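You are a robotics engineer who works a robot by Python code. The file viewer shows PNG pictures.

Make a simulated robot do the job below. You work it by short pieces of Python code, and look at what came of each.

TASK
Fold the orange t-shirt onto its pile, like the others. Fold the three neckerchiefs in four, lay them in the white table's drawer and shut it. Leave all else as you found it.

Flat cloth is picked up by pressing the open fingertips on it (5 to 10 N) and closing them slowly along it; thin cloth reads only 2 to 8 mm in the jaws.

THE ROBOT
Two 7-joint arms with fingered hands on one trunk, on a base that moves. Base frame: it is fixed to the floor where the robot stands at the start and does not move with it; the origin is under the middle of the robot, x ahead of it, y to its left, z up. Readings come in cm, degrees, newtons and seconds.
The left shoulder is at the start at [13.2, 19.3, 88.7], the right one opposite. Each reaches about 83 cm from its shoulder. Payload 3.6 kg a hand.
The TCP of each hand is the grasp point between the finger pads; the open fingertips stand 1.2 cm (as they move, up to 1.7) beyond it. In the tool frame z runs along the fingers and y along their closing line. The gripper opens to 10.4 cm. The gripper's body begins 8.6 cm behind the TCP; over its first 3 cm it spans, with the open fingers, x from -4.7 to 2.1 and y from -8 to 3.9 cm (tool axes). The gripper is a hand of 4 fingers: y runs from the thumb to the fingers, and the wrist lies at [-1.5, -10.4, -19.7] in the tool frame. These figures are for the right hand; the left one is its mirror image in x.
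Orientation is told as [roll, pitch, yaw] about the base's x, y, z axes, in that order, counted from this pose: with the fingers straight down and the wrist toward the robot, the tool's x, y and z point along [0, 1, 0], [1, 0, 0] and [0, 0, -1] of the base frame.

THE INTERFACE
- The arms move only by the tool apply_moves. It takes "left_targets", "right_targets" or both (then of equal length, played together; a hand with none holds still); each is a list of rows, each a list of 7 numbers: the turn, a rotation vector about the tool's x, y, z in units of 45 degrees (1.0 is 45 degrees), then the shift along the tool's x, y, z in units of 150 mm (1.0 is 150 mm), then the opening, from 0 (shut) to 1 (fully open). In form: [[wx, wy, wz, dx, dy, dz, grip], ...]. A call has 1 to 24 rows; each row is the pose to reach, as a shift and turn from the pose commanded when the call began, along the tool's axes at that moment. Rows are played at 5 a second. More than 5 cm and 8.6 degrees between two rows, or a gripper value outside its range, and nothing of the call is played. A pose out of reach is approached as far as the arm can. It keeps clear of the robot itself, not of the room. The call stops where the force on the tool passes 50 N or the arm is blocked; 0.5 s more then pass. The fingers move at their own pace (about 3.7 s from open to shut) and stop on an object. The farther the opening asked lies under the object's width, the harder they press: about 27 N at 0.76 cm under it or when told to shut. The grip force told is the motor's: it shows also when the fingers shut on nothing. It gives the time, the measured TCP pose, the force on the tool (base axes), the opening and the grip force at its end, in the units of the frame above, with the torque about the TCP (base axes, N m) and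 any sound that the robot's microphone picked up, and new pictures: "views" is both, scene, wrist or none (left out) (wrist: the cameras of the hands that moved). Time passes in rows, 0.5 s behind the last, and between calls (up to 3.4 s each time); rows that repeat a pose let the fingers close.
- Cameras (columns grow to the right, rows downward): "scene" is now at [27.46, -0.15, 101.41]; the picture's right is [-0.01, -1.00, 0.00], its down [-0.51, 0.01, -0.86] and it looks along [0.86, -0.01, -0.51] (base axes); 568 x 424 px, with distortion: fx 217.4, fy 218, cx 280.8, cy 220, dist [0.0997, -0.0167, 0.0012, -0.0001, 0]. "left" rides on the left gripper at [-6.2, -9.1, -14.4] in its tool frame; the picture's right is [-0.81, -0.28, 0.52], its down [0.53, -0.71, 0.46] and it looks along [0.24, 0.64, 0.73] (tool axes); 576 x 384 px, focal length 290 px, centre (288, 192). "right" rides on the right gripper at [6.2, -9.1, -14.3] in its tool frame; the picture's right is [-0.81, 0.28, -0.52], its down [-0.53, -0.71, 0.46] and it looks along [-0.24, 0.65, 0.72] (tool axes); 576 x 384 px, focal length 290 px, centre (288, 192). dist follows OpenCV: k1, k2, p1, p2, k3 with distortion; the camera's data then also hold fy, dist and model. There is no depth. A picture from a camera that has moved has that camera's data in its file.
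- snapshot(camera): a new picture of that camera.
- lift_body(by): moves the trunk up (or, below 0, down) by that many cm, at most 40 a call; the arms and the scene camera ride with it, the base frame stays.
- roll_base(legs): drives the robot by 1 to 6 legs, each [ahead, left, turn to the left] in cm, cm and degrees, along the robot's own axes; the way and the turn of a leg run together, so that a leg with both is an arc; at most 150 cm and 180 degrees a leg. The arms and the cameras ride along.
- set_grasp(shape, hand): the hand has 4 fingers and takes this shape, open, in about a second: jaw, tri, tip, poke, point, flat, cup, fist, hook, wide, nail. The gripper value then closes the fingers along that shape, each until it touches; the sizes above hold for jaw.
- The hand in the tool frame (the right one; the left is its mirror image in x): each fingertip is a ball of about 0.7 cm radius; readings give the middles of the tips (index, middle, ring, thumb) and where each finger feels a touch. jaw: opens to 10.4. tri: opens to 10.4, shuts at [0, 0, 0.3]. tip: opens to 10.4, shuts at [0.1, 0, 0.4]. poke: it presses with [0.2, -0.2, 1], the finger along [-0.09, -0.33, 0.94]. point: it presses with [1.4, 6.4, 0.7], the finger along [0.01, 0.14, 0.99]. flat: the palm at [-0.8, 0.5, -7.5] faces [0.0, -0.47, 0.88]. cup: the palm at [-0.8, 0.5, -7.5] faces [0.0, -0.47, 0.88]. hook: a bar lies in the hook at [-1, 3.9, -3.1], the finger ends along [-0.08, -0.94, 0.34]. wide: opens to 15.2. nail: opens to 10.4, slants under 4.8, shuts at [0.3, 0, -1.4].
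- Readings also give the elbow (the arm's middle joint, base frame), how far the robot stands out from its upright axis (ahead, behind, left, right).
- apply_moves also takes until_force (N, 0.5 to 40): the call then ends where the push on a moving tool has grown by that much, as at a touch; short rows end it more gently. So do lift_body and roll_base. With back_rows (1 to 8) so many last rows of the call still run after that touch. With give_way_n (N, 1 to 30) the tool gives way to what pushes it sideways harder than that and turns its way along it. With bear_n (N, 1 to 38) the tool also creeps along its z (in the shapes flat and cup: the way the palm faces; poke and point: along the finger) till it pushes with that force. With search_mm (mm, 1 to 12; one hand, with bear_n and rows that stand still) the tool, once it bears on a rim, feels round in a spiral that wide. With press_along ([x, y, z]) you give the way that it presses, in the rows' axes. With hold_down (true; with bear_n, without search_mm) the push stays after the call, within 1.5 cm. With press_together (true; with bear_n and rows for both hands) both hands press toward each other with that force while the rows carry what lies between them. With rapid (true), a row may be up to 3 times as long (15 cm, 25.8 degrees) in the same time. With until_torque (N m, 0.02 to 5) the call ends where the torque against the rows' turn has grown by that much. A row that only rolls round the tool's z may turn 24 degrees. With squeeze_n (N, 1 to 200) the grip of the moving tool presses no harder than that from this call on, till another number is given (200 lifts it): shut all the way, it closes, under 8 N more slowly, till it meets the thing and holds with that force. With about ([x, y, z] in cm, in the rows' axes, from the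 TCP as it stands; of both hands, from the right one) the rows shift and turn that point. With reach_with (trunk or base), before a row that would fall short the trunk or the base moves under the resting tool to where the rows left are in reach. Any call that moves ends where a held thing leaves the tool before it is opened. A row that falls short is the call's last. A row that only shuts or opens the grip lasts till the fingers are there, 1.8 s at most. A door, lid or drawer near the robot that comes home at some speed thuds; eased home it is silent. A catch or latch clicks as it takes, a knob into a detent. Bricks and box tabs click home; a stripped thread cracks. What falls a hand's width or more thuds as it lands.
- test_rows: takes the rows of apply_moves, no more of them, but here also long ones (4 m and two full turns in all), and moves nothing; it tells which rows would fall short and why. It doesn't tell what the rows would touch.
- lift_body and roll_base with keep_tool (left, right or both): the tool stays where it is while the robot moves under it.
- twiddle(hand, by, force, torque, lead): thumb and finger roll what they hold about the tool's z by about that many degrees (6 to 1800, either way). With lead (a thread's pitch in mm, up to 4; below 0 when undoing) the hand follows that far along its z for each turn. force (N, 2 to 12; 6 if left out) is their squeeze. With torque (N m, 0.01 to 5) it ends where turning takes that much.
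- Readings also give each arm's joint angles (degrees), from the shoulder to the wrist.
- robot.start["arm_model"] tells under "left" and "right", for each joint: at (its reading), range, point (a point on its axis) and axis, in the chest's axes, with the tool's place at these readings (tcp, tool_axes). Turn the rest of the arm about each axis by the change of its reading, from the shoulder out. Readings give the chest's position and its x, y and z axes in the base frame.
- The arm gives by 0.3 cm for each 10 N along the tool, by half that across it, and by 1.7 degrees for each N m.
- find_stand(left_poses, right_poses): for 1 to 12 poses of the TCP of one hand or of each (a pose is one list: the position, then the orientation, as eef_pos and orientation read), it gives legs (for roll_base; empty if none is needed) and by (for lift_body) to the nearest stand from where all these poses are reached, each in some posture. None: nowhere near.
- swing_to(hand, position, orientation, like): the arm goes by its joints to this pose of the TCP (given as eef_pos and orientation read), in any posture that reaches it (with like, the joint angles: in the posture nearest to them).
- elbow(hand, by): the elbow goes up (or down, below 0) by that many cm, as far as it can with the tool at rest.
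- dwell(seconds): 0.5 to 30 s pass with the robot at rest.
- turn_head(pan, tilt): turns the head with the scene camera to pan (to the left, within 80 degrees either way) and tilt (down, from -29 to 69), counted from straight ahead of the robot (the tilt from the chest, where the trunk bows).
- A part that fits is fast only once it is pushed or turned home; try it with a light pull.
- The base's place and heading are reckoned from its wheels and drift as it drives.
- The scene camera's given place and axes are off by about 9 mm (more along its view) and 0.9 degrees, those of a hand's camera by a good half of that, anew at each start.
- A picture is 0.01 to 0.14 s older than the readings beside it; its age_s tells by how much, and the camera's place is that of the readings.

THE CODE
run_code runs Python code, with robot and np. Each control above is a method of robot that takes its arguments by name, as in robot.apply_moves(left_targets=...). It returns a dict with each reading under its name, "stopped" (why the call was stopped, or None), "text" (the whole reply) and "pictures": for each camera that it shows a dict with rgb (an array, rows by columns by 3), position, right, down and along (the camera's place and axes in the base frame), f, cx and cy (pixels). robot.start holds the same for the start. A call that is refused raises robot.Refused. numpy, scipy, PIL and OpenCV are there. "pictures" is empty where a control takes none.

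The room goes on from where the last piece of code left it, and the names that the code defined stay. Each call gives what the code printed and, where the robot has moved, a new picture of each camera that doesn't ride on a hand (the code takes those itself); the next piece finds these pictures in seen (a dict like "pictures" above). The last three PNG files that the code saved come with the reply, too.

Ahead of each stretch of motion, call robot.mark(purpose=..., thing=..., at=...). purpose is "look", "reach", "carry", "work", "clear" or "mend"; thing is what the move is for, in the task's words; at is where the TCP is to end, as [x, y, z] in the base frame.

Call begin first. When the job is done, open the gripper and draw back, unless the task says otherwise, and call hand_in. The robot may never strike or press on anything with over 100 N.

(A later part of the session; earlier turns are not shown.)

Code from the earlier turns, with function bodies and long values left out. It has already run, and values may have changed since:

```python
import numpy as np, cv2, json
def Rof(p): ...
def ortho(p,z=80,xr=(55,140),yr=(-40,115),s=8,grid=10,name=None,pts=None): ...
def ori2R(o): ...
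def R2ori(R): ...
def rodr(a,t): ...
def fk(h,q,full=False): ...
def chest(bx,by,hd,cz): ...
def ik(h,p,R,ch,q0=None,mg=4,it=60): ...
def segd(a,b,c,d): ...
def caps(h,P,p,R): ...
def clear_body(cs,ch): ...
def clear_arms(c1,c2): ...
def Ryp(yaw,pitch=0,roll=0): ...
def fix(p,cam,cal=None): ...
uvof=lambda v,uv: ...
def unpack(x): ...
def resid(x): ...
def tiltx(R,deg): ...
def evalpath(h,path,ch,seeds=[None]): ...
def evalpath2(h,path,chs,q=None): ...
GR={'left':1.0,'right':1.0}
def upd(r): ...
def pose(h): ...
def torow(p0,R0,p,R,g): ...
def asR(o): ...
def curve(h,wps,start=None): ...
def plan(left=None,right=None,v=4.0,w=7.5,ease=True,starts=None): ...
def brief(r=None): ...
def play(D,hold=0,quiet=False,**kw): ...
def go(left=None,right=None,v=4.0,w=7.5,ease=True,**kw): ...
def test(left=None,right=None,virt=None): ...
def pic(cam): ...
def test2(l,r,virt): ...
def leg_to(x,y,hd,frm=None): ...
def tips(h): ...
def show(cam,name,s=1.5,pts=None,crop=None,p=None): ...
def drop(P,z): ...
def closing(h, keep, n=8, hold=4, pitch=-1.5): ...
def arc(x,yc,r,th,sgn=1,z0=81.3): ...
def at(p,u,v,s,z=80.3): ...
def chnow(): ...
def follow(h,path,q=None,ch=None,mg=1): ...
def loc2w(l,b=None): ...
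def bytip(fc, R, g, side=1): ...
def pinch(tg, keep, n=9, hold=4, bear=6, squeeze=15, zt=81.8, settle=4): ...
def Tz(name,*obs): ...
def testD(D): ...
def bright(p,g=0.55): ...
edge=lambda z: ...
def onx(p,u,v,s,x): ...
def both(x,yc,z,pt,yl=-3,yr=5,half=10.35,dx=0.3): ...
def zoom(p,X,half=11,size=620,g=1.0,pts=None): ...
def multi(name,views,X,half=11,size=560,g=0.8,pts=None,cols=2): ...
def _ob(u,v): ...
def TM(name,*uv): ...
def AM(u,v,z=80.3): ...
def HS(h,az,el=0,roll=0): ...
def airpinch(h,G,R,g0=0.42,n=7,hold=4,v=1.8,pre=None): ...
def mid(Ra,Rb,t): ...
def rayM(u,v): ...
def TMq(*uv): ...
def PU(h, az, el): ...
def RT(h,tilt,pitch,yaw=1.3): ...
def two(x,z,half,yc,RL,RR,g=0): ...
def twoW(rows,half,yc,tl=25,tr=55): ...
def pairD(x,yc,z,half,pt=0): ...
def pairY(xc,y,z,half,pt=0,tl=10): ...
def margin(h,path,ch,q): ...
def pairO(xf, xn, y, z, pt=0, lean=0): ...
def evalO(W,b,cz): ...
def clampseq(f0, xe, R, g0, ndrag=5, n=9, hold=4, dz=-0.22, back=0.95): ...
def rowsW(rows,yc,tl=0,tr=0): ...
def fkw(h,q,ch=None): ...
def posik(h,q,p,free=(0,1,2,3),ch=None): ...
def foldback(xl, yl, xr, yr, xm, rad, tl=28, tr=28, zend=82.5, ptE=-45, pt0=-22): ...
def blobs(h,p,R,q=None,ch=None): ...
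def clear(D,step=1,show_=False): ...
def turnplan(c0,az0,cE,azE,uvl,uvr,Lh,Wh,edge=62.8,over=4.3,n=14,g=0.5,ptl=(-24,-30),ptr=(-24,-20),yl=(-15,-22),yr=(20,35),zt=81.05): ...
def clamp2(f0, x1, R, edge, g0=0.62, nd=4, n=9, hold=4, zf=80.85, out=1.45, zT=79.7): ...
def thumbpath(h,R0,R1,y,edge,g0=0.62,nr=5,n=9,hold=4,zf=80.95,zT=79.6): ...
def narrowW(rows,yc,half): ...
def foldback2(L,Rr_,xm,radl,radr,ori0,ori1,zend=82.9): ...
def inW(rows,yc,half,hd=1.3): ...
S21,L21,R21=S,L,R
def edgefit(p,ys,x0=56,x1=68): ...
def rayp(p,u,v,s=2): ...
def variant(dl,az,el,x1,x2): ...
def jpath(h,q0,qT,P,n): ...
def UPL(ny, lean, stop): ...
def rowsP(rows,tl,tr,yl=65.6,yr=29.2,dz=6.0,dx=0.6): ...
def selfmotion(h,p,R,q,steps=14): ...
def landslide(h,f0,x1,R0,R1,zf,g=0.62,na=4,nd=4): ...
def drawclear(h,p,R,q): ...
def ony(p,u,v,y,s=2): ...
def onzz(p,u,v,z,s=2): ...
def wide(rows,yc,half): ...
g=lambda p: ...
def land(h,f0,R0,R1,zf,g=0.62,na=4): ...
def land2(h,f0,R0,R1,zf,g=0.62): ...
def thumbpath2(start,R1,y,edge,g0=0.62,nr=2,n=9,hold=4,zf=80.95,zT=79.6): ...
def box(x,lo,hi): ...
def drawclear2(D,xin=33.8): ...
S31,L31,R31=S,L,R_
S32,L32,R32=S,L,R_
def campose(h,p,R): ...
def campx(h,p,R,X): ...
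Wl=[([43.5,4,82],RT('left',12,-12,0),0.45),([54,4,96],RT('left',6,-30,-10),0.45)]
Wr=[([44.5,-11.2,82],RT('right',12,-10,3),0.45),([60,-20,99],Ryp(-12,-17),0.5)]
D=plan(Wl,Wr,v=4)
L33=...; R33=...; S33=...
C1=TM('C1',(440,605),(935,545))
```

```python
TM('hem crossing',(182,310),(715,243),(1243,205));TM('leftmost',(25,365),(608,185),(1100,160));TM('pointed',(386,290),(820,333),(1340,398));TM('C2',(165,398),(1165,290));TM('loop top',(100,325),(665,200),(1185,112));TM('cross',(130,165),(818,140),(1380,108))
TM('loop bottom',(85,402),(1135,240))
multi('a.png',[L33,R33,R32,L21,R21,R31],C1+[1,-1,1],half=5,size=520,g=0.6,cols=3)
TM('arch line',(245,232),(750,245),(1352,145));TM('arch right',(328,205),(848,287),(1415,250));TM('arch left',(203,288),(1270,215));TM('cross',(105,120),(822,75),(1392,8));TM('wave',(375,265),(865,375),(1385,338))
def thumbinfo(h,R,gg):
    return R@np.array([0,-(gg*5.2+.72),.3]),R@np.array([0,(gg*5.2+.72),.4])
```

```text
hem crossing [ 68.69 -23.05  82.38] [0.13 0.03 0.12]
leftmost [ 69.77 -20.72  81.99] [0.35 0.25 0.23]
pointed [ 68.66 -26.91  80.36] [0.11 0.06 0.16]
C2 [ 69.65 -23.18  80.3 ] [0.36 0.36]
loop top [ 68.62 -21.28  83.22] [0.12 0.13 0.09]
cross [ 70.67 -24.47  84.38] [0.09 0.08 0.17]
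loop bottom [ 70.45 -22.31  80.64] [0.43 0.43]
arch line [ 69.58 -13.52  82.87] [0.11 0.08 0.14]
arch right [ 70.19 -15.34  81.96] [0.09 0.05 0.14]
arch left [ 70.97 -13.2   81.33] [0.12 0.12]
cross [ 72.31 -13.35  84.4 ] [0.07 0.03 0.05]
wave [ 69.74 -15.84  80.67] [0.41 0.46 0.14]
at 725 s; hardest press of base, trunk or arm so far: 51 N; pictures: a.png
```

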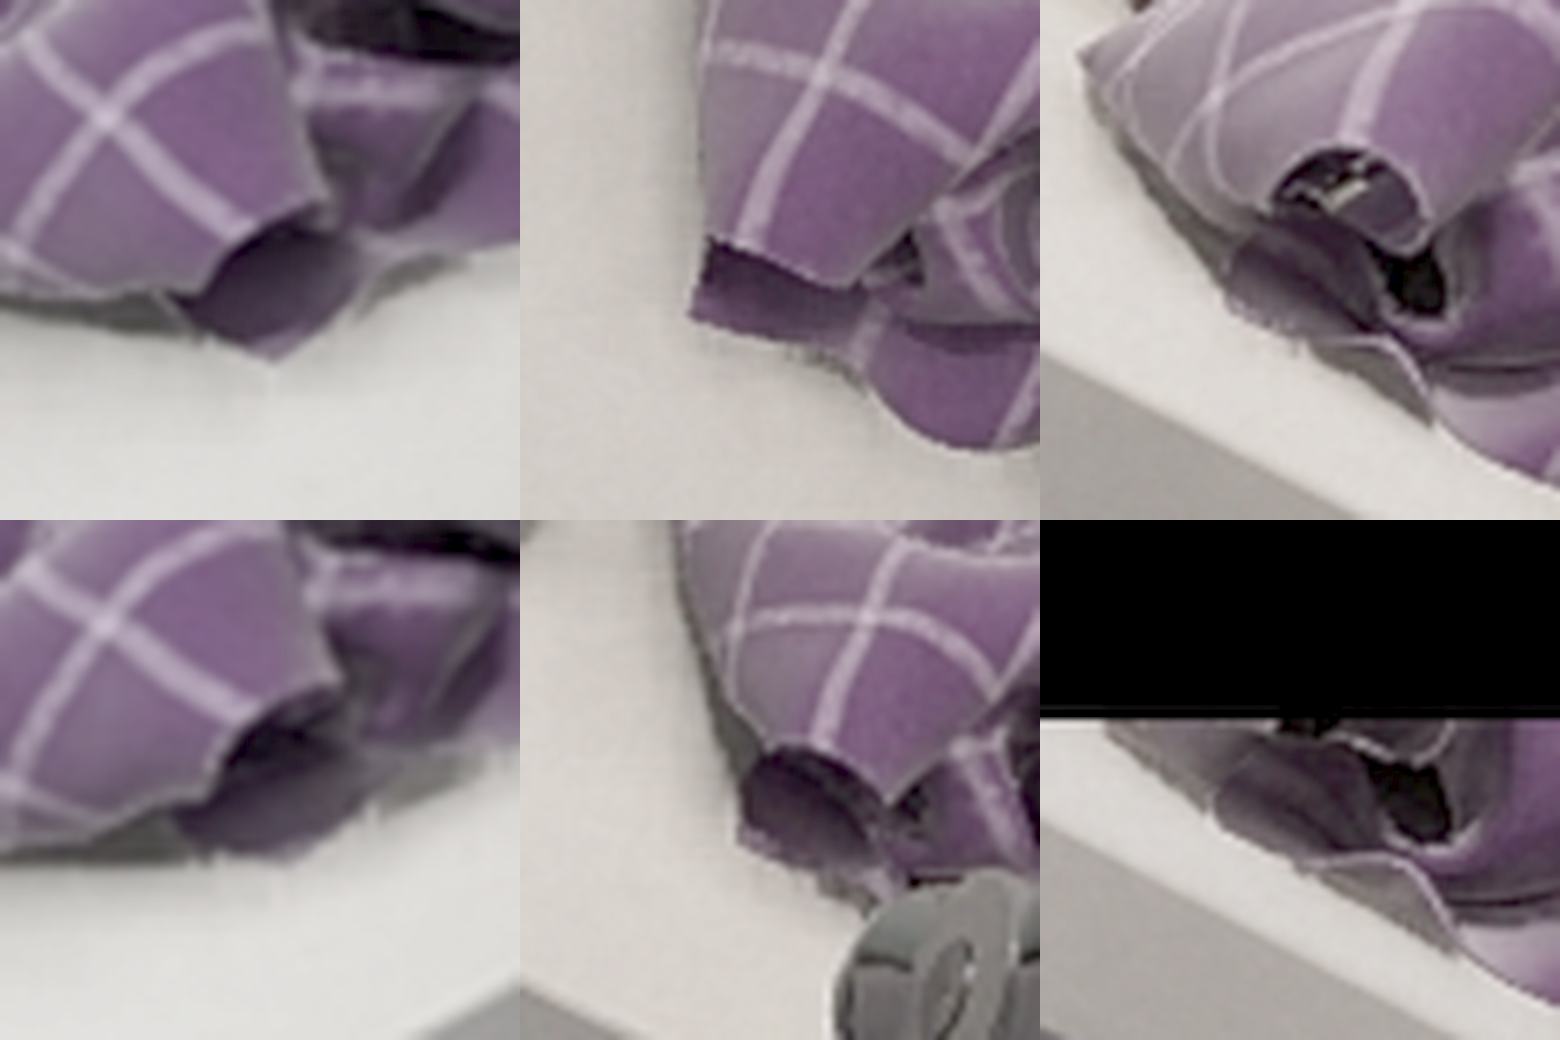

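```python
RpL=RT('left',0,-46,-20);RpR=RT('right',0,-46,-10);gp=0.48
Wl=[(bytip([63,-8,86.5],RT('left',3,-40,-17),gp,-1),RT('left',3,-40,-17),gp),(bytip([67.6,-12.6,82.0],RpL,gp,-1),RpL,gp)]
Rm=RT('right',4,-32,-2)
Wr=[([61,-23,98],mid(pose('right')[1],Rm,.5),0.5),([62.5,-27,95.5],Rm,gp)]
follow('left',Wl+[(bytip([71.5,-13.9,81.6],RpL,gp,-1),RpL)]);follow('right',Wr)
D=plan(Wl,Wr,v=3);print([float(x[0]) for x in clear(D,1)]);drawclear2(D)
print(campx('right',Wr[-1][0],Rm,[[70,-13.5,82],[69,-22,82]]))
ok=testD(D)
```

```text
l [65.18 -8.65 88.8 ] [ 57.  -1. -31.  83. -17. -36.  32.] e0.0 elb [23. 16. 91.]
l [ 69.5  -13.29  84.52] [ 61. -18. -14.  53. -48.  -9.  42.] e0.0 elb [24.  8. 94.]
l [ 73.4  -14.59  84.12] [  81.  -17.  -34.   19. -109.  -15.  130.] e0.0 elb [ 31.   8. 101.]
r [ 61 -23  98] [ 78.  45. -46. 107.  21. -67.  53.] e0.0 elb [ 21. -40. 103.]
r [ 62.5 -27.   95.5] [ 71.  51. -44. 102.  19. -44.  51.] e0.0 elb [ 18. -42. 103.]
[11.5, 9.9, 8.8, 8.2, 8.2, 8.6, 9.4, 10.1, 11.1, 11.7]
left [[13.1, 15.9, 31.7, 16.1], [11.4, 14.0, 27.2, 13.5], [9.9, 12.6, 22.6, 9.6], [8.7, 11.9, 17.8, 5.8], [7.5, 12.6, 13.2, 2.3], [7.5, 13.6, 12.2, 1.4]] [ 61. -18. -14.  53. -49.  -9.  43.]
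right [[24.6, 40.1, 23.3, 18.3], [24.7, 40.4, 22.9, 18.2], [24.4, 41.1, 22.3, 17.8], [24.1, 41.6, 21.6, 16.9], [23.3, 42.3, 19.5, 14.5], [23.0, 42.6, 19.0, 13.7]] [ 71.  51. -45. 102.  19. -44.  51.]
[[ 74. 248.  25.]
 [160. 295.  26.]]
['every row is in reach']
at 725 s; hardest press of base, trunk or arm so far: 51 N; pictures: scene
```

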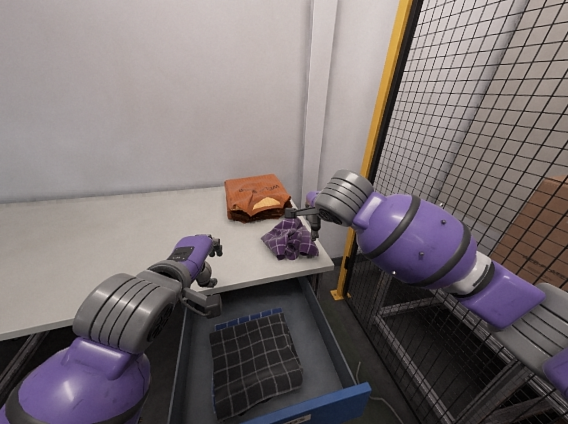

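```python
robot.mark(purpose='reach',thing='purple neckerchief',at=[69.5,-13.3,84.5])
r=upd(robot.roll_base(legs=[leg_to(0.3,-4.5,-7)]));brief(r)
S=pic('scene'); L=pic('left'); R_=pic('right');S34,L34,R34=S,L,R_
multi('a.png',[L,R_],[72,-18,82],half=10,size=780,g=0.7,pts=[C1,[69.85,-13.54,82.57],[68.8,-23.05,82.35],[72.8,-13.47,83.99],[70.77,-24.32,84.3]])
```

```text
t 726.3 stop: None base [-0.04, -4.34, -7.1] chest [5.44, -5.04, 117.88]
  l [56.32, -4.39, 96.0] [-5.9, -30.0, -12.8] F [-0.8, -0.8, 0.9] w 4.56 0.0 q [47.4, 14.0, -23.9, 126.1, 0.4, -73.2, 27.2]
  r [61.04, -28.86, 98.99] [0.3, -17.2, -14.9] F [1.2, -0.1, -0.5] w 5.11 0.1 q [84.3, 37.3, -48.7, 106.4, 21.9, -83.8, 54.6]
   > hardest press of base, trunk or arm so far: 51 N
   > stops so far: 1
at 726 s; hardest press of base, trunk or arm so far: 51 N; pictures: scene, a.png
```

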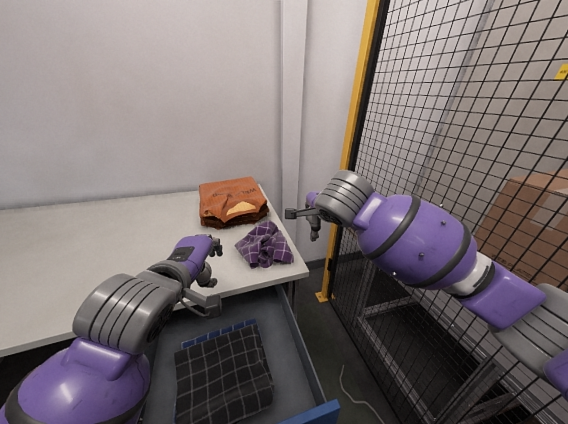

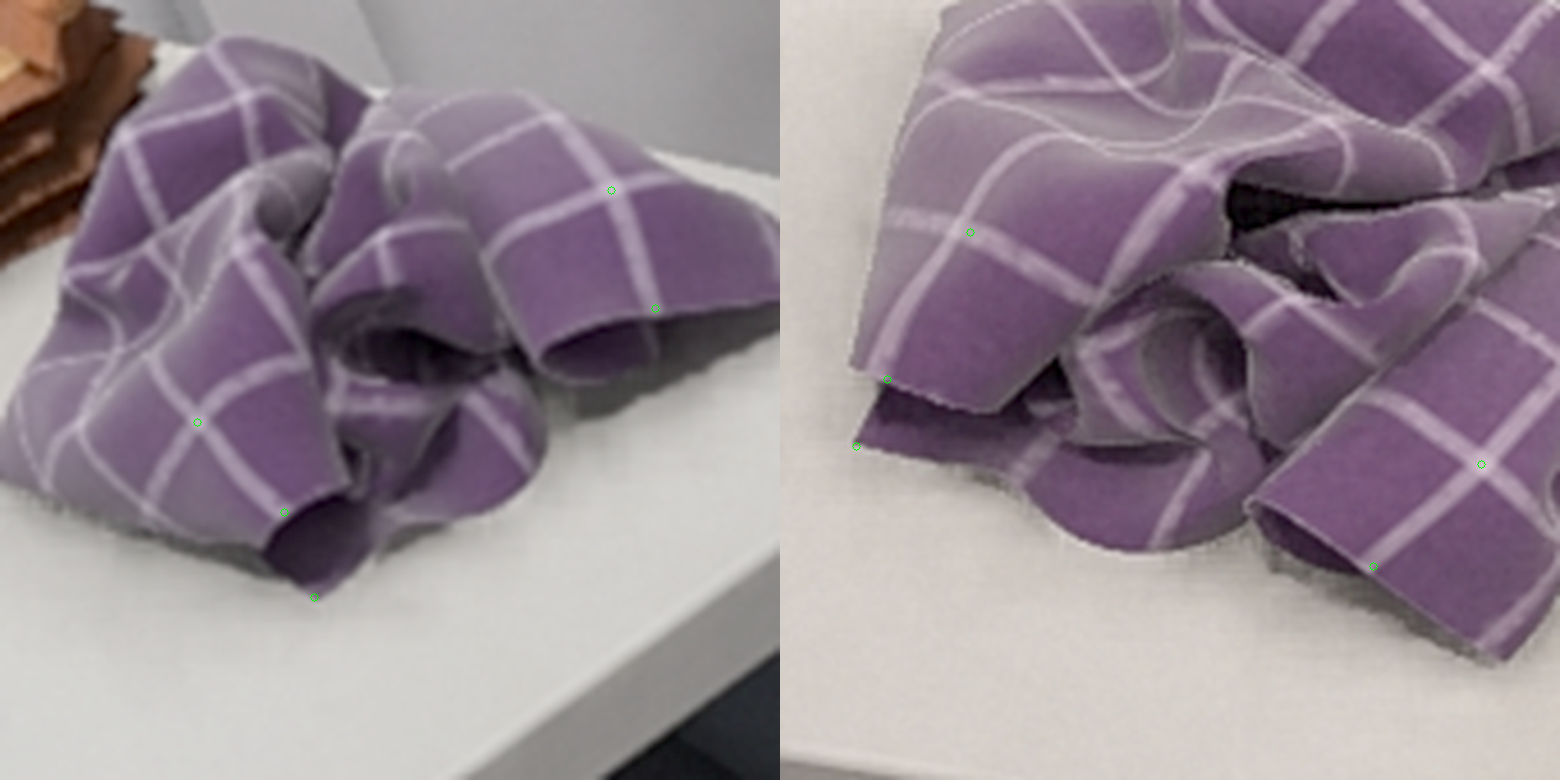

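```python
Wl=[(bytip([63,-9.5,86.5],RT('left',3,-40,-17),gp,-1),RT('left',3,-40,-17),gp),(bytip([67.9,-12.7,81.9],RpL,gp,-1),RpL,gp)]
Rm=RT('right',4,-32,-4)
Wr=[([61.8,-28.5,96.5],mid(pose('right')[1],Rm,.5),0.5),([62.5,-28,93.5],Rm,gp)]
follow('left',Wl+[(bytip([71.5,-13.9,81.6],RpL,gp,-1),RpL)]);follow('right',Wr)
D=plan(Wl,Wr,v=2.8);print([float(x[0]) for x in clear(D,1)]);drawclear2(D)
if testD(D):
    r=play(D)
    S=pic('scene'); L=pic('left'); R_=pic('right')
    multi('a.png',[L,R_],[70.5,-14,82.5],half=7,size=780,g=0.7,pts=[C1,[69.85,-13.54,82.57],tips('left')[3],[71.5,-13.9,81.6]]);print(tips('left').round(1))
```

```text
l [ 65.18 -10.15  88.8 ] [ 50.   7. -28.  96. -12. -39.  30.] e0.0 elb [24. 15. 89.]
l [ 69.8  -13.39  84.42] [ 53.  -3. -22.  73. -27. -17.  34.] e0.0 elb [25.  9. 90.]
l [ 73.4  -14.59  84.12] [ 61.  -8. -17.  58. -31. -10.  35.] e0.0 elb [28.  7. 92.]
r [ 61.8 -28.5  96.5] [ 77.  41. -49. 108.  16. -69.  56.] e0.0 elb [ 22. -46. 102.]
r [ 62.5 -28.   93.5] [ 70.  43. -49. 107.   8. -52.  58.] e0.0 elb [ 20. -46. 100.]
[11.9, 11.0, 10.4, 10.0, 9.9, 10.0, 10.2, 10.5, 10.7]
left [[9.4, 12.4, 25.7, 15.4], [9.1, 12.1, 22.0, 11.4], [8.4, 11.7, 18.3, 7.3], [6.6, 11.2, 14.5, 3.8], [5.5, 11.4, 12.1, 1.3], [5.5, 11.4, 12.1, 1.3]] [ 53.  -3. -22.  73. -27. -17.  34.]
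right [[26.9, 46.0, 23.4, 18.1], [26.1, 45.3, 22.5, 17.3], [24.9, 44.3, 21.1, 15.9], [23.4, 43.1, 19.2, 13.9], [21.3, 41.8, 17.2, 11.8], [21.3, 41.8, 17.2, 11.8]] [ 70.  43. -49. 107.   8. -52.  58.]
['every row is in reach']
t 728.5 stop: None base [-0.03, -4.37, -7.1] chest [5.43, -5.01, 117.88]
  l [69.86, -13.39, 84.44] [0.1, -45.9, -19.9] F [-1.2, -1.1, 1.5] w 4.93 0.1 q [54.7, -0.1, -26.9, 72.6, -32.1, -18.9, 43.9]
  r [62.43, -27.99, 93.46] [3.8, -31.8, -4.0] F [1.1, -0.1, -0.5] w 5.0 0.1 q [69.6, 42.9, -48.6, 106.7, 7.7, -52.4, 57.8]
   > left joints allow a turn about the tool's z of: [320.0, -20.0]
   > right joints allow a turn about the tool's z of: [200.0, -40.0]
   > hardest press of base, trunk or arm so far: 51 N
   > stops so far: 1
[[ 72.  -14.8  86.4]
 [ 72.7 -13.2  86.5]
 [ 72.9 -11.6  86.7]
 [ 67.8 -12.7  81.9]]
at 729 s; hardest press of base, trunk or arm so far: 51 N; pictures: scene, a.png
```

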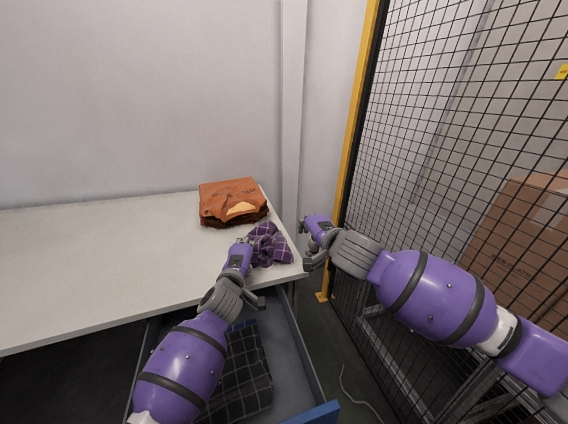

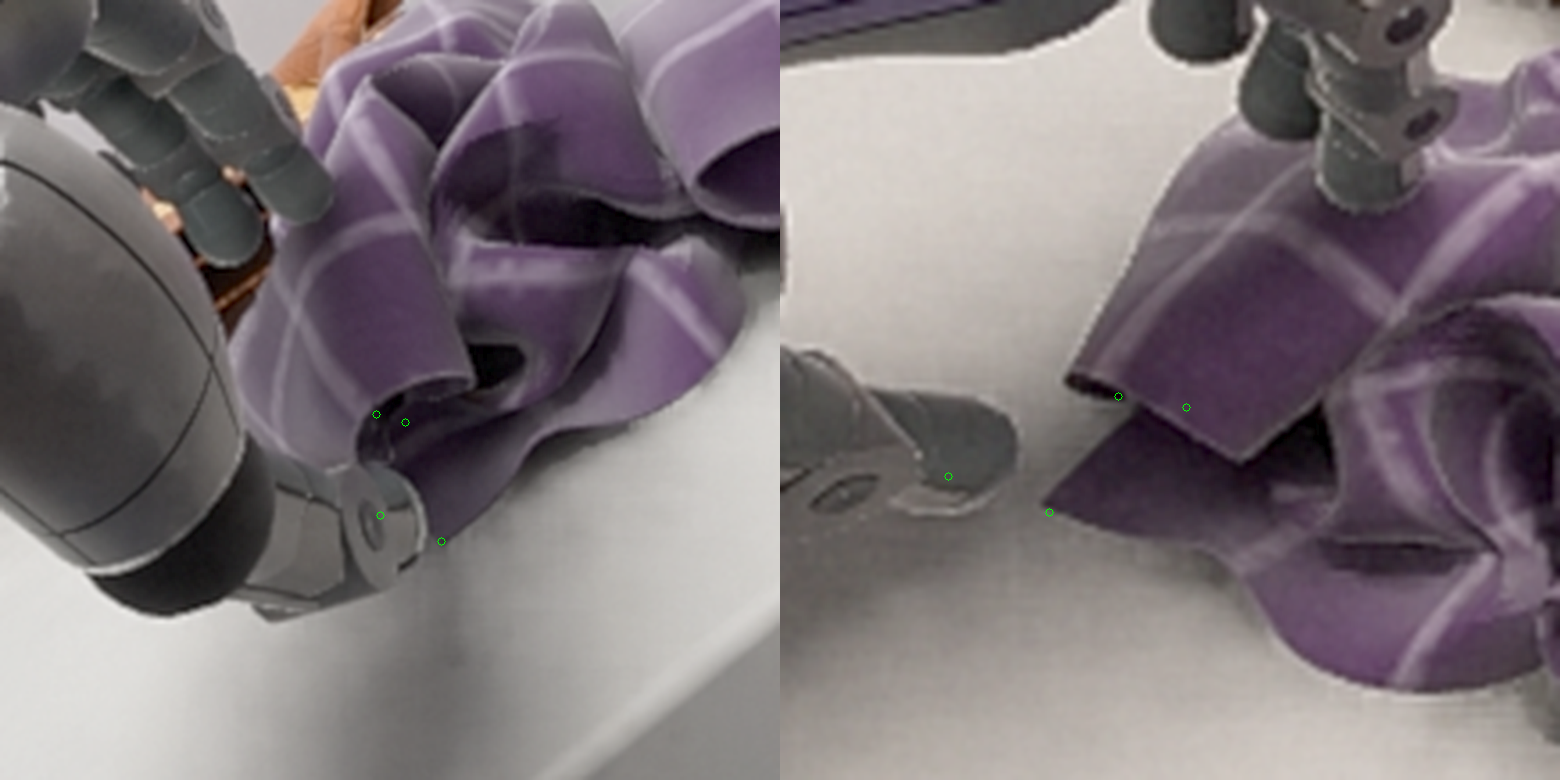

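```python
def insertpinch(h,T1,R1,T2,R2,g1=0.36,ni=5,nc=7,hold=3):
    p,R0=pose(h);g0=GR[h];T0=p+R0@np.array([0,-(g0*5.2+.72),.3]);T1=np.array(T1,float);T2=np.array(T2,float);seq=[]
    for i in range(ni):
        t=(i+1)/ni;gg=g0+(g1-g0)*t;Rm=mid(R0,R1,t);X=T0+(T1-T0)*np.array([t,t,min(1,2*t)]);seq.append((bytip(X,Rm,gg,-1),Rm,gg))
    for i in range(nc+hold):
        t=min(1,(i+1)/nc);gg=g1*(1-t);Rm=mid(R1,R2,t);seq.append((bytip(T1+(T2-T1)*min(1,1.5*t),Rm,gg,-1),Rm,gg))
    return seq
D={'left':insertpinch('left',[71.1,-13.9,81.6],RpL,[71.4,-13.9,82.5],RT('left',0,-52,-20))}
if testD(D):
    r=play(D,squeeze_n=14)
    S=pic('scene'); L=pic('left'); R_=pic('right')
    multi('a.png',[L,R_],[71,-16,82.5],half=9,size=780,g=0.7);print(tips('left').round(1))
```

```text
['every row is in reach']
t 732.0 stop: None base [-0.03, -4.37, -7.1] chest [5.42, -5.02, 117.87]
  l [71.52, -13.99, 83.22] [0.2, -52.0, -20.4] F [-1.2, -1.0, 1.7] w 0.74 13.8 q [53.8, -14.2, -4.0, 60.7, -81.0, 3.0, 69.9]
  r [62.42, -27.97, 93.49] [3.8, -31.8, -4.0] F [1.3, -0.2, -0.9] w 5.0 0.1 q [69.6, 42.9, -48.6, 106.7, 7.8, -52.5, 57.8]
   > left_mean force: [-1.27, -0.88, 1.66]
   > right_mean force: [1.25, -0.31, -0.77]
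   > left joints allow a turn about the tool's z of: [170.0, 0.0]
   > hardest press of base, trunk or arm so far: 51 N
   > stops so far: 1
[[ 72.2 -14.9  83.8]
 [ 72.6 -13.3  83.7]
 [ 72.9 -11.6  83.7]
 [ 71.4 -14.1  83.1]]
at 732 s; hardest press of base, trunk or arm so far: 51 N; pictures: scene, a.png
```

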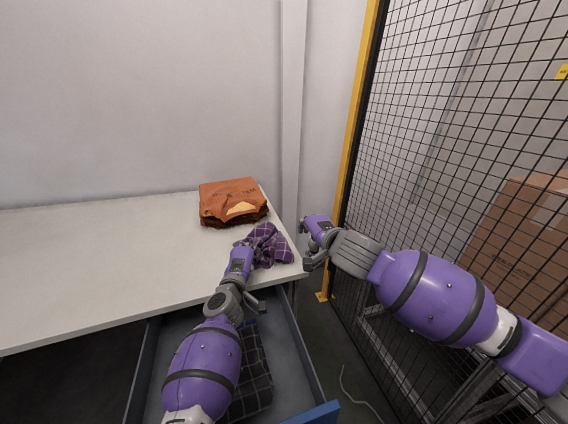

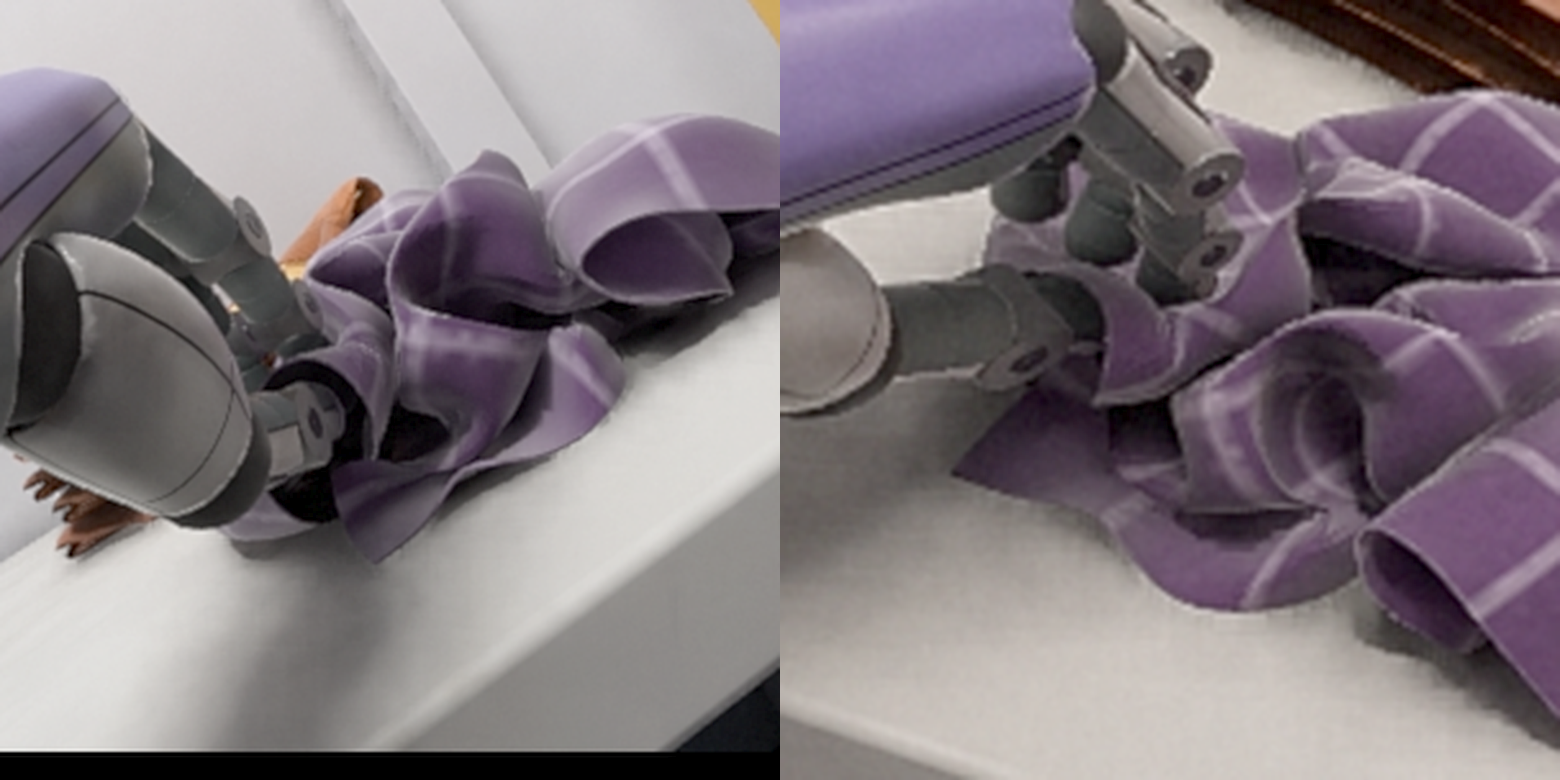

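```python
RpR=RT('right',0,-46,-8)
RL2=RT('left',12,-42,-26)
Wl=[([71,-10.5,85.5],mid(pose('left')[1],RL2,.55),0),([70.5,-7,86.5],RL2,0)]
Wr=[(bytip([63,-25,86],mid(pose('right')[1],RpR,.6),gp,-1),mid(pose('right')[1],RpR,.6),gp),(bytip([66.3,-21.4,82.3],RpR,gp,-1),RpR,gp)]
follow('left',Wl);follow('right',Wr+[(bytip([70.6,-22.1,81.9],RpR,gp,-1),RpR)])
D=plan(Wl,Wr,v=2.0);print([float(x[0]) for x in clear(D,1)]);drawclear2(D)
print(clear({'left':[D['left'][-1]],'right':[(bytip([70.6,-22.1,81.9],RpR,gp,-1),RpR,gp)]}))
ok=testD(D)
```

```text
l [ 71.  -10.5  85.5] [ 70.  22. -57.  72. -39. -18.  91.] e0.0 elb [32. 21. 96.]
l [70.5 -7.  86.5] [ 77.  32. -66.  75. -23. -10.  91.] e0.0 elb [ 33.  25. 100.]
r [ 65.24 -25.26  88.31] [ 62.  31. -48.  96. -20. -46.  68.] e0.0 elb [ 20. -41.  95.]
r [ 68.3  -21.68  84.82] [ 60.  18. -47.  81. -42. -41.  78.] e0.0 elb [ 22. -34.  92.]
r [ 72.6  -22.38  84.42] [ 66.  13. -46.  66. -45. -34.  83.] e0.0 elb [ 25. -32.  94.]
[12.0, 9.4, 7.3, 5.9, 5.2, 5.2, 5.6, 5.9]
left [[5.0, 10.6, 11.5, 0.2], [8.2, 9.9, 14.2, 1.7], [11.2, 11.7, 16.4, 2.7], [13.8, 13.3, 18.6, 3.5], [14.4, 13.7, 19.1, 3.6]] [ 75.  31. -62.  75. -13.  -9.  78.]
right [[20.1, 40.7, 16.3, 10.9], [15.6, 36.6, 12.9, 7.5], [11.5, 32.5, 10.0, 4.5], [8.1, 28.6, 7.9, 2.2], [7.4, 27.7, 7.5, 1.7]] [ 60.  18. -47.  81. -42. -41.  78.]
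[(np.float64(7.0), 8, 8)]
['every row is in reach']
at 732 s; hardest press of base, trunk or arm so far: 51 N; pictures: scene
```

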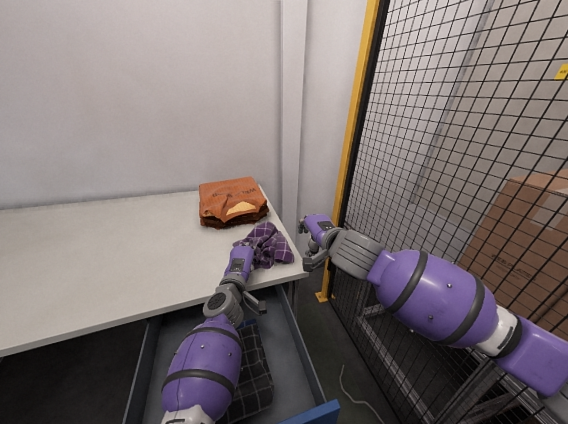

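```python
robot.mark(purpose='reach',thing='purple neckerchief (second hem)',at=[68.3,-21.7,84.8])
r=play(D)
S=pic('scene'); L=pic('left'); R_=pic('right')
multi('a.png',[L,R_],[71,-18,83],half=11,size=780,g=0.7,pts=[[68.8,-23.05,82.35],[70.77,-24.32,84.3],C1,[70.6,-22.1,81.9]]);print(tips('right').round(1))
show('scene','b.png',8,p=g(S),crop=(200,200,330,290))
```

```text
t 734.1 stop: None base [-0.03, -4.37, -7.1] chest [5.41, -5.03, 117.91]
  l [70.51, -6.94, 86.57] [-12.3, -42.1, -25.7] F [-0.6, -1.4, 1.5] w 0.43 13.8 q [74.5, 31.0, -61.3, 75.1, -11.9, -8.8, 76.6]
  r [68.36, -21.67, 84.86] [0.3, -46.0, -8.2] F [1.3, -0.6, -1.0] w 4.98 0.0 q [60.1, 17.8, -46.4, 80.3, -42.2, -40.7, 78.5]
   > left joints allow a turn about the tool's z of: [90.0, -180.0]
   > right joints allow a turn about the tool's z of: [160.0, -330.0]
   > hardest press of base, trunk or arm so far: 51 N
   > stops so far: 1
[[ 71.  -21.4  86.9]
 [ 70.7 -23.1  86.9]
 [ 70.2 -24.8  87.2]
 [ 66.2 -21.5  82.3]]
at 734 s; hardest press of base, trunk or arm so far: 51 N; pictures: scene, a.png, b.png
```

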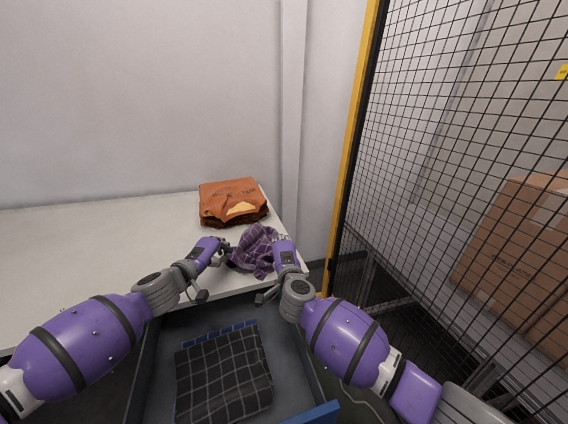

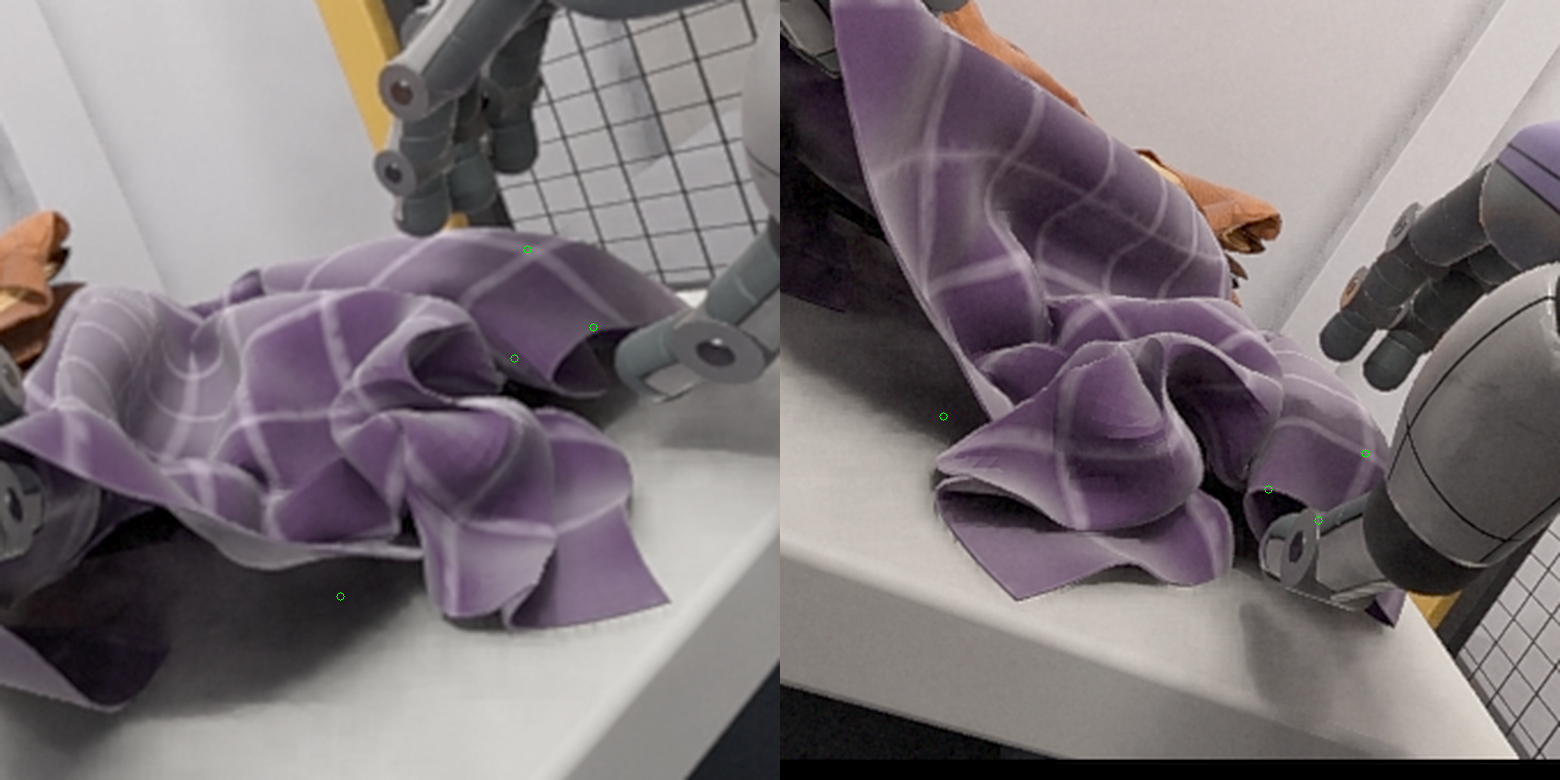

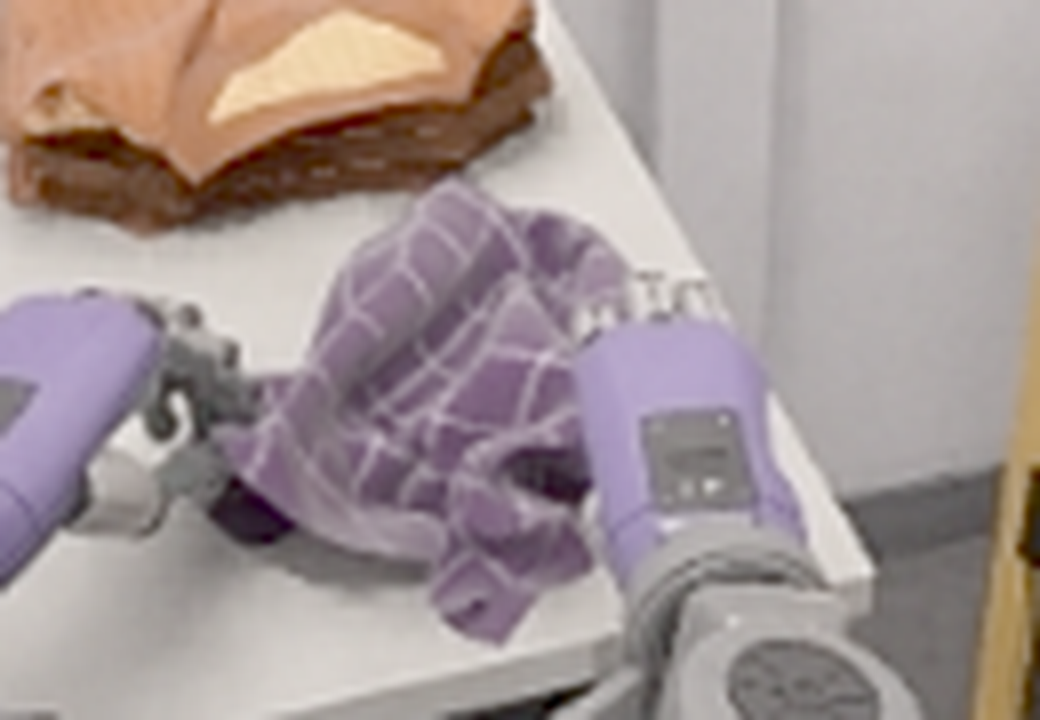

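```python
S35,L35,R35=S,L,R_
C1=TM('C1',(668,603),(1018,600))
show('left','b.png',2.4,p=g(L),crop=(130,60,576,384));show('right','c.png',3,p=g(R_),crop=(0,0,400,340))
```

```text
C1 [ 64.13 -15.93  80.  ] [0.09 0.09]
at 734 s; hardest press of base, trunk or arm so far: 51 N; pictures: b.png, c.png
```

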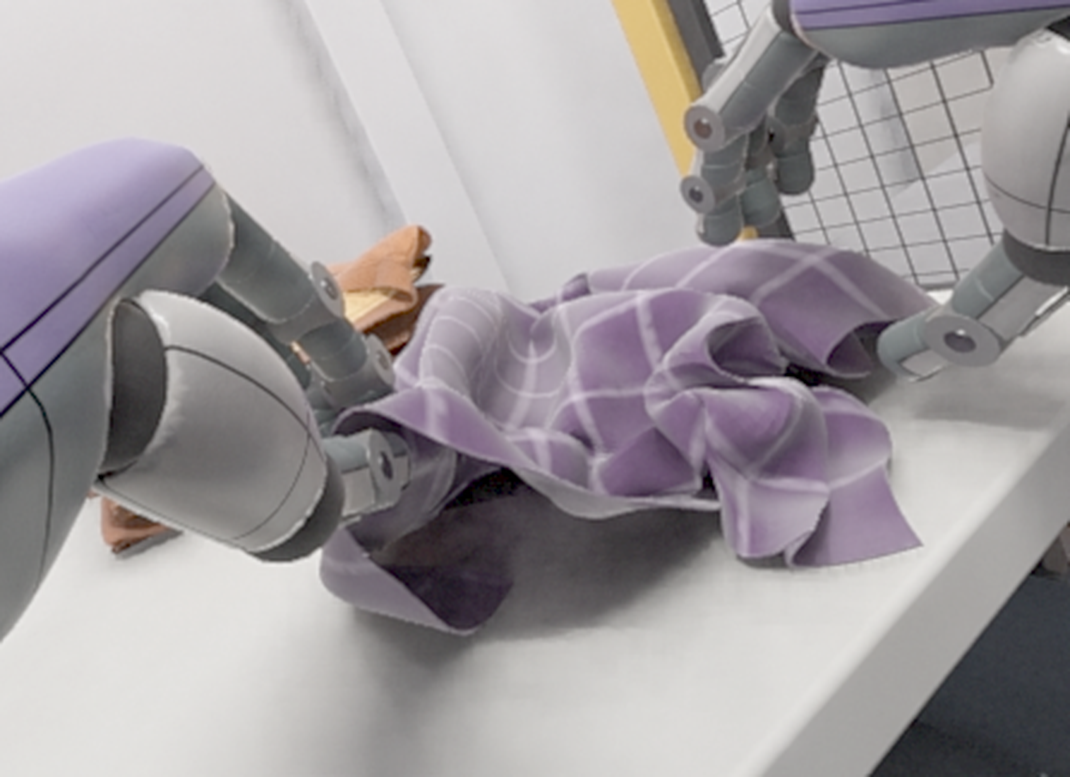

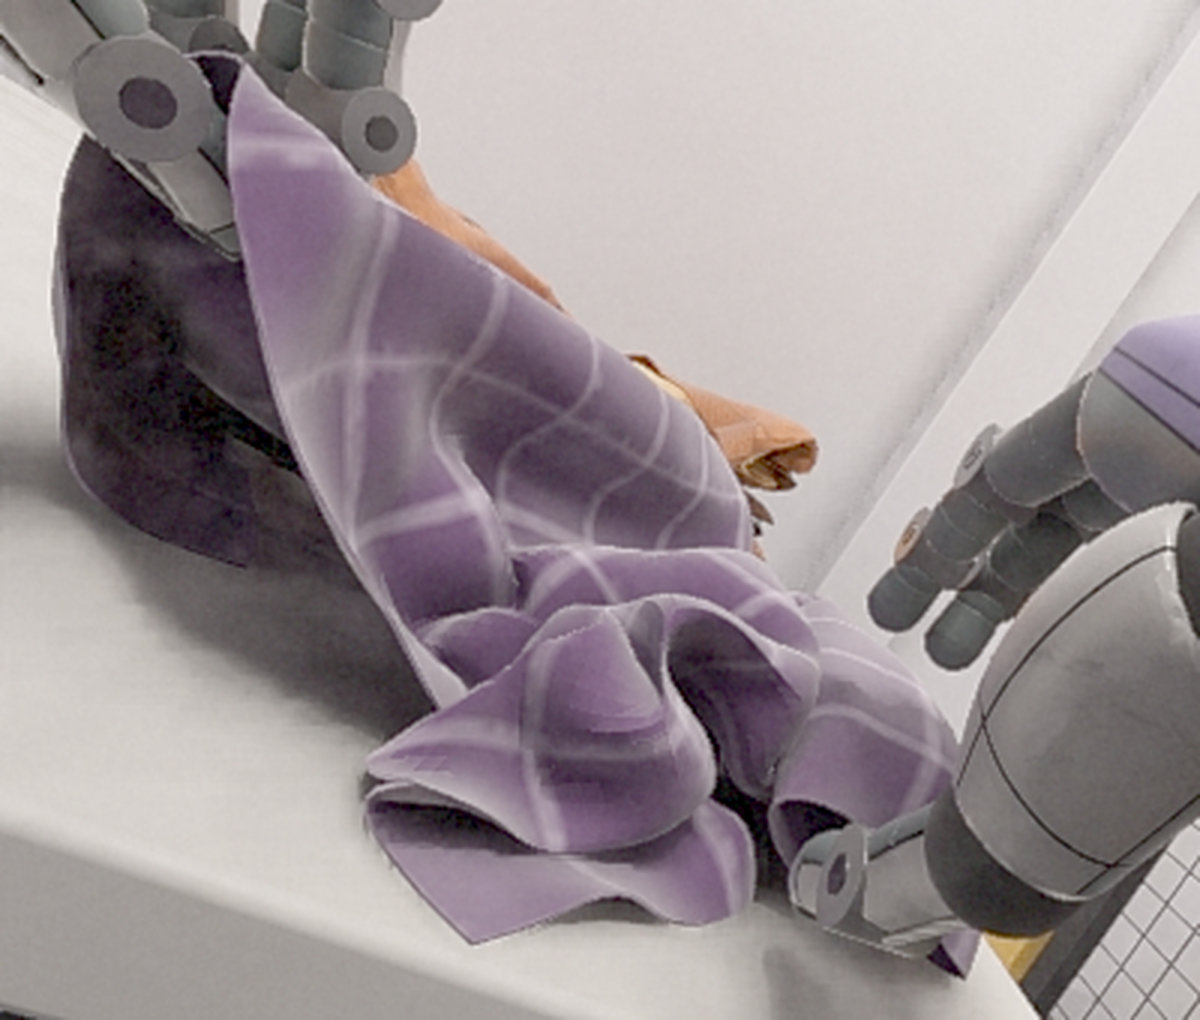

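```python
multi('a.png',[L35,R35],[66.5,-16,81],half=5,size=780,g=0.7,pts=[C1,[66.5,-16,80.1],[66.5,-17.7,80.1]])
print(edgefit(S35,[5,0,-5,-10]))
for yw,yl in((-5,-26),(-15,-26),(-15,-40),(-25,-45)):
    Rr=RT('right',4,-50,yw);Rl=RT('left',16,-40,yl)
    print(yw,yl,clear({'left':[([70.5,-7,87],Rl,0)],'right':[(bytip([66.6,-16,80.8],Rr,0.5),Rr,0.5)]}))
```

```text
[(5, np.float64(67.95)), (0, np.float64(65.65)), (-5, np.float64(62.85)), (-10, np.float64(67.95))]
-5 -26 [(np.float64(7.9), 2, 1)]
-15 -26 [(np.float64(7.3), 2, 1)]
-15 -40 [(np.float64(8.1), 2, 1)]
-25 -45 [(np.float64(7.6), 0, 1)]
at 734 s; hardest press of base, trunk or arm so far: 51 N; pictures: a.png
```

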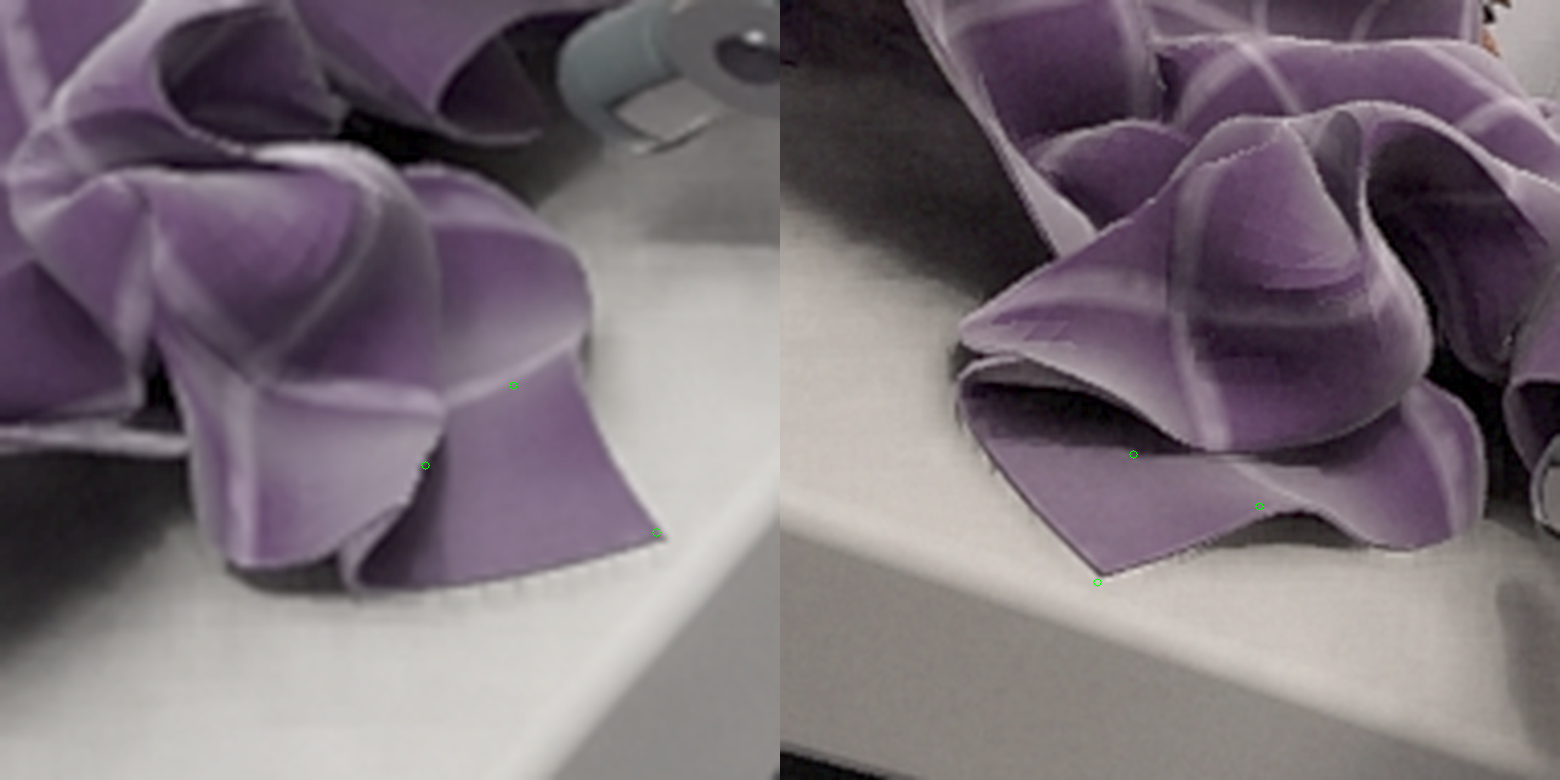

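```python
TM('hem1 end',(358,588),(962,415));TM('Z top',(345,548),(965,372));TM('lobe tip',(235,565),(962,335));TM('lobe front line',(440,402),(1213,447));TM('lobe cross',(255,385),(1178,305));TM('hemc line',(570,350),(1310,508));TM('C1',(665,540),(1103,575));TM('lobe top',(140,180),(1210,160))
print('edge L',AM(520,745,80).round(2),AM(770,485,80).round(2),'R',AM(800,522,80).round(2),AM(1500,748,80).round(2))
print('lower edge R',AM(800,750,77).round(2))
```

```text
hem1 end [ 66.07 -14.06  79.97] [0.02 0.02]
Z top [ 65.8  -13.84  80.64] [0.02 0.02]
lobe tip [ 67.17 -13.62  80.22] [0.06 0.06]
lobe front line [ 66.75 -16.83  80.4 ] [0.04 0.04]
lobe cross [ 68.04 -15.66  81.21] [0.16 0.16]
hemc line [ 65.97 -18.07  80.53] [0.08 0.08]
C1 [ 64.06 -15.9   80.05] [0.08 0.08]
lobe top [ 68.03 -15.15  83.66] [0.37 0.37]
edge L [ 63.65 -12.78  80.  ] [ 63.65 -16.99  80.  ] R [ 63.51 -13.24  80.  ] [ 63.82 -20.88  80.  ]
lower edge R [ 64.47 -14.42  77.  ]
at 734 s; hardest press of base, trunk or arm so far: 51 N; pictures: none, as the robot has not moved
```

```python
Rq=RT('right',2,-51,-3);gq=0.55
F_=np.array([66.75,-16.55,80.85])
Wr=[(bytip([63,-19.5,82.2],mid(RpR,Rq,.5),0.52,-1),mid(RpR,Rq,.5),0.52),(bytip([66.0,-16.9,84.8],Rq,gq),Rq,gq),(bytip([66.2,-16.6,82.2],Rq,gq),Rq,gq),(bytip(F_+[-0.15,0,0.35],Rq,gq),Rq,gq)]
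D=plan(right=Wr,v=1.7)
D['right']+=[(bytip(F_,Rq,gq),Rq,gq)]*2
print(np.array([(p+R@[0,-(gg*5.2+.72),.3]) for p,R,gg in D['right']]).round(1).tolist())
drawclear2(D);print(clear({'left':[(*pose('left'),0)]*len(D['right']),'right':D['right']},2))
Rq2=RT('right',2,-58,-3)
drawclear2({'right':[(bytip([63.2,-16.5,80.8],Rq2,0),Rq2,0),(bytip([65,-16.5,80.8],mid(Rq,Rq2,.5),0.3),mid(Rq,Rq2,.5),0.3)]})
ok=testD(D)
```

```text
[[65.7, -21.1, 82.3], [64.3, -20.5, 82.3], [63.1, -19.6, 82.2], [62.3, -18.5, 81.7], [61.7, -17.4, 80.7], [61.4, -16.7, 79.4], [61.5, -16.5, 77.9], [61.7, -16.3, 76.4], [62.0, -16.3, 75.7], [62.2, -16.3, 75.3], [62.2, -16.3, 75.3]]
right [[7.2, 27.6, 7.5, 1.8], [6.5, 26.6, 7.7, 1.9], [4.5, 24.4, 7.0, 1.4], [2.2, 22.6, 4.6, 1.2], [0.7, 21.9, 3.1, -0.8], [0.5, 21.8, 2.9, -1.2], [0.5, 21.8, 2.9, -1.2]] [ 51.  14. -48.  74. -73. -34. 103.]
[(np.float64(6.0), 8, 8), (np.float64(6.2), 8, 8), (np.float64(6.6), 8, 8), (np.float64(8.1), 8, 8), (np.float64(8.4), 2, 1), (np.float64(8.3), 2, 1)]
right [[-0.2, 21.8, 2.3, 1.1], [-0.1, 21.7, 2.4, -0.2]] [ 49.  14. -47.  76. -80. -35. 108.]
['every row is in reach']
at 734 s; hardest press of base, trunk or arm so far: 51 N; pictures: scene
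```

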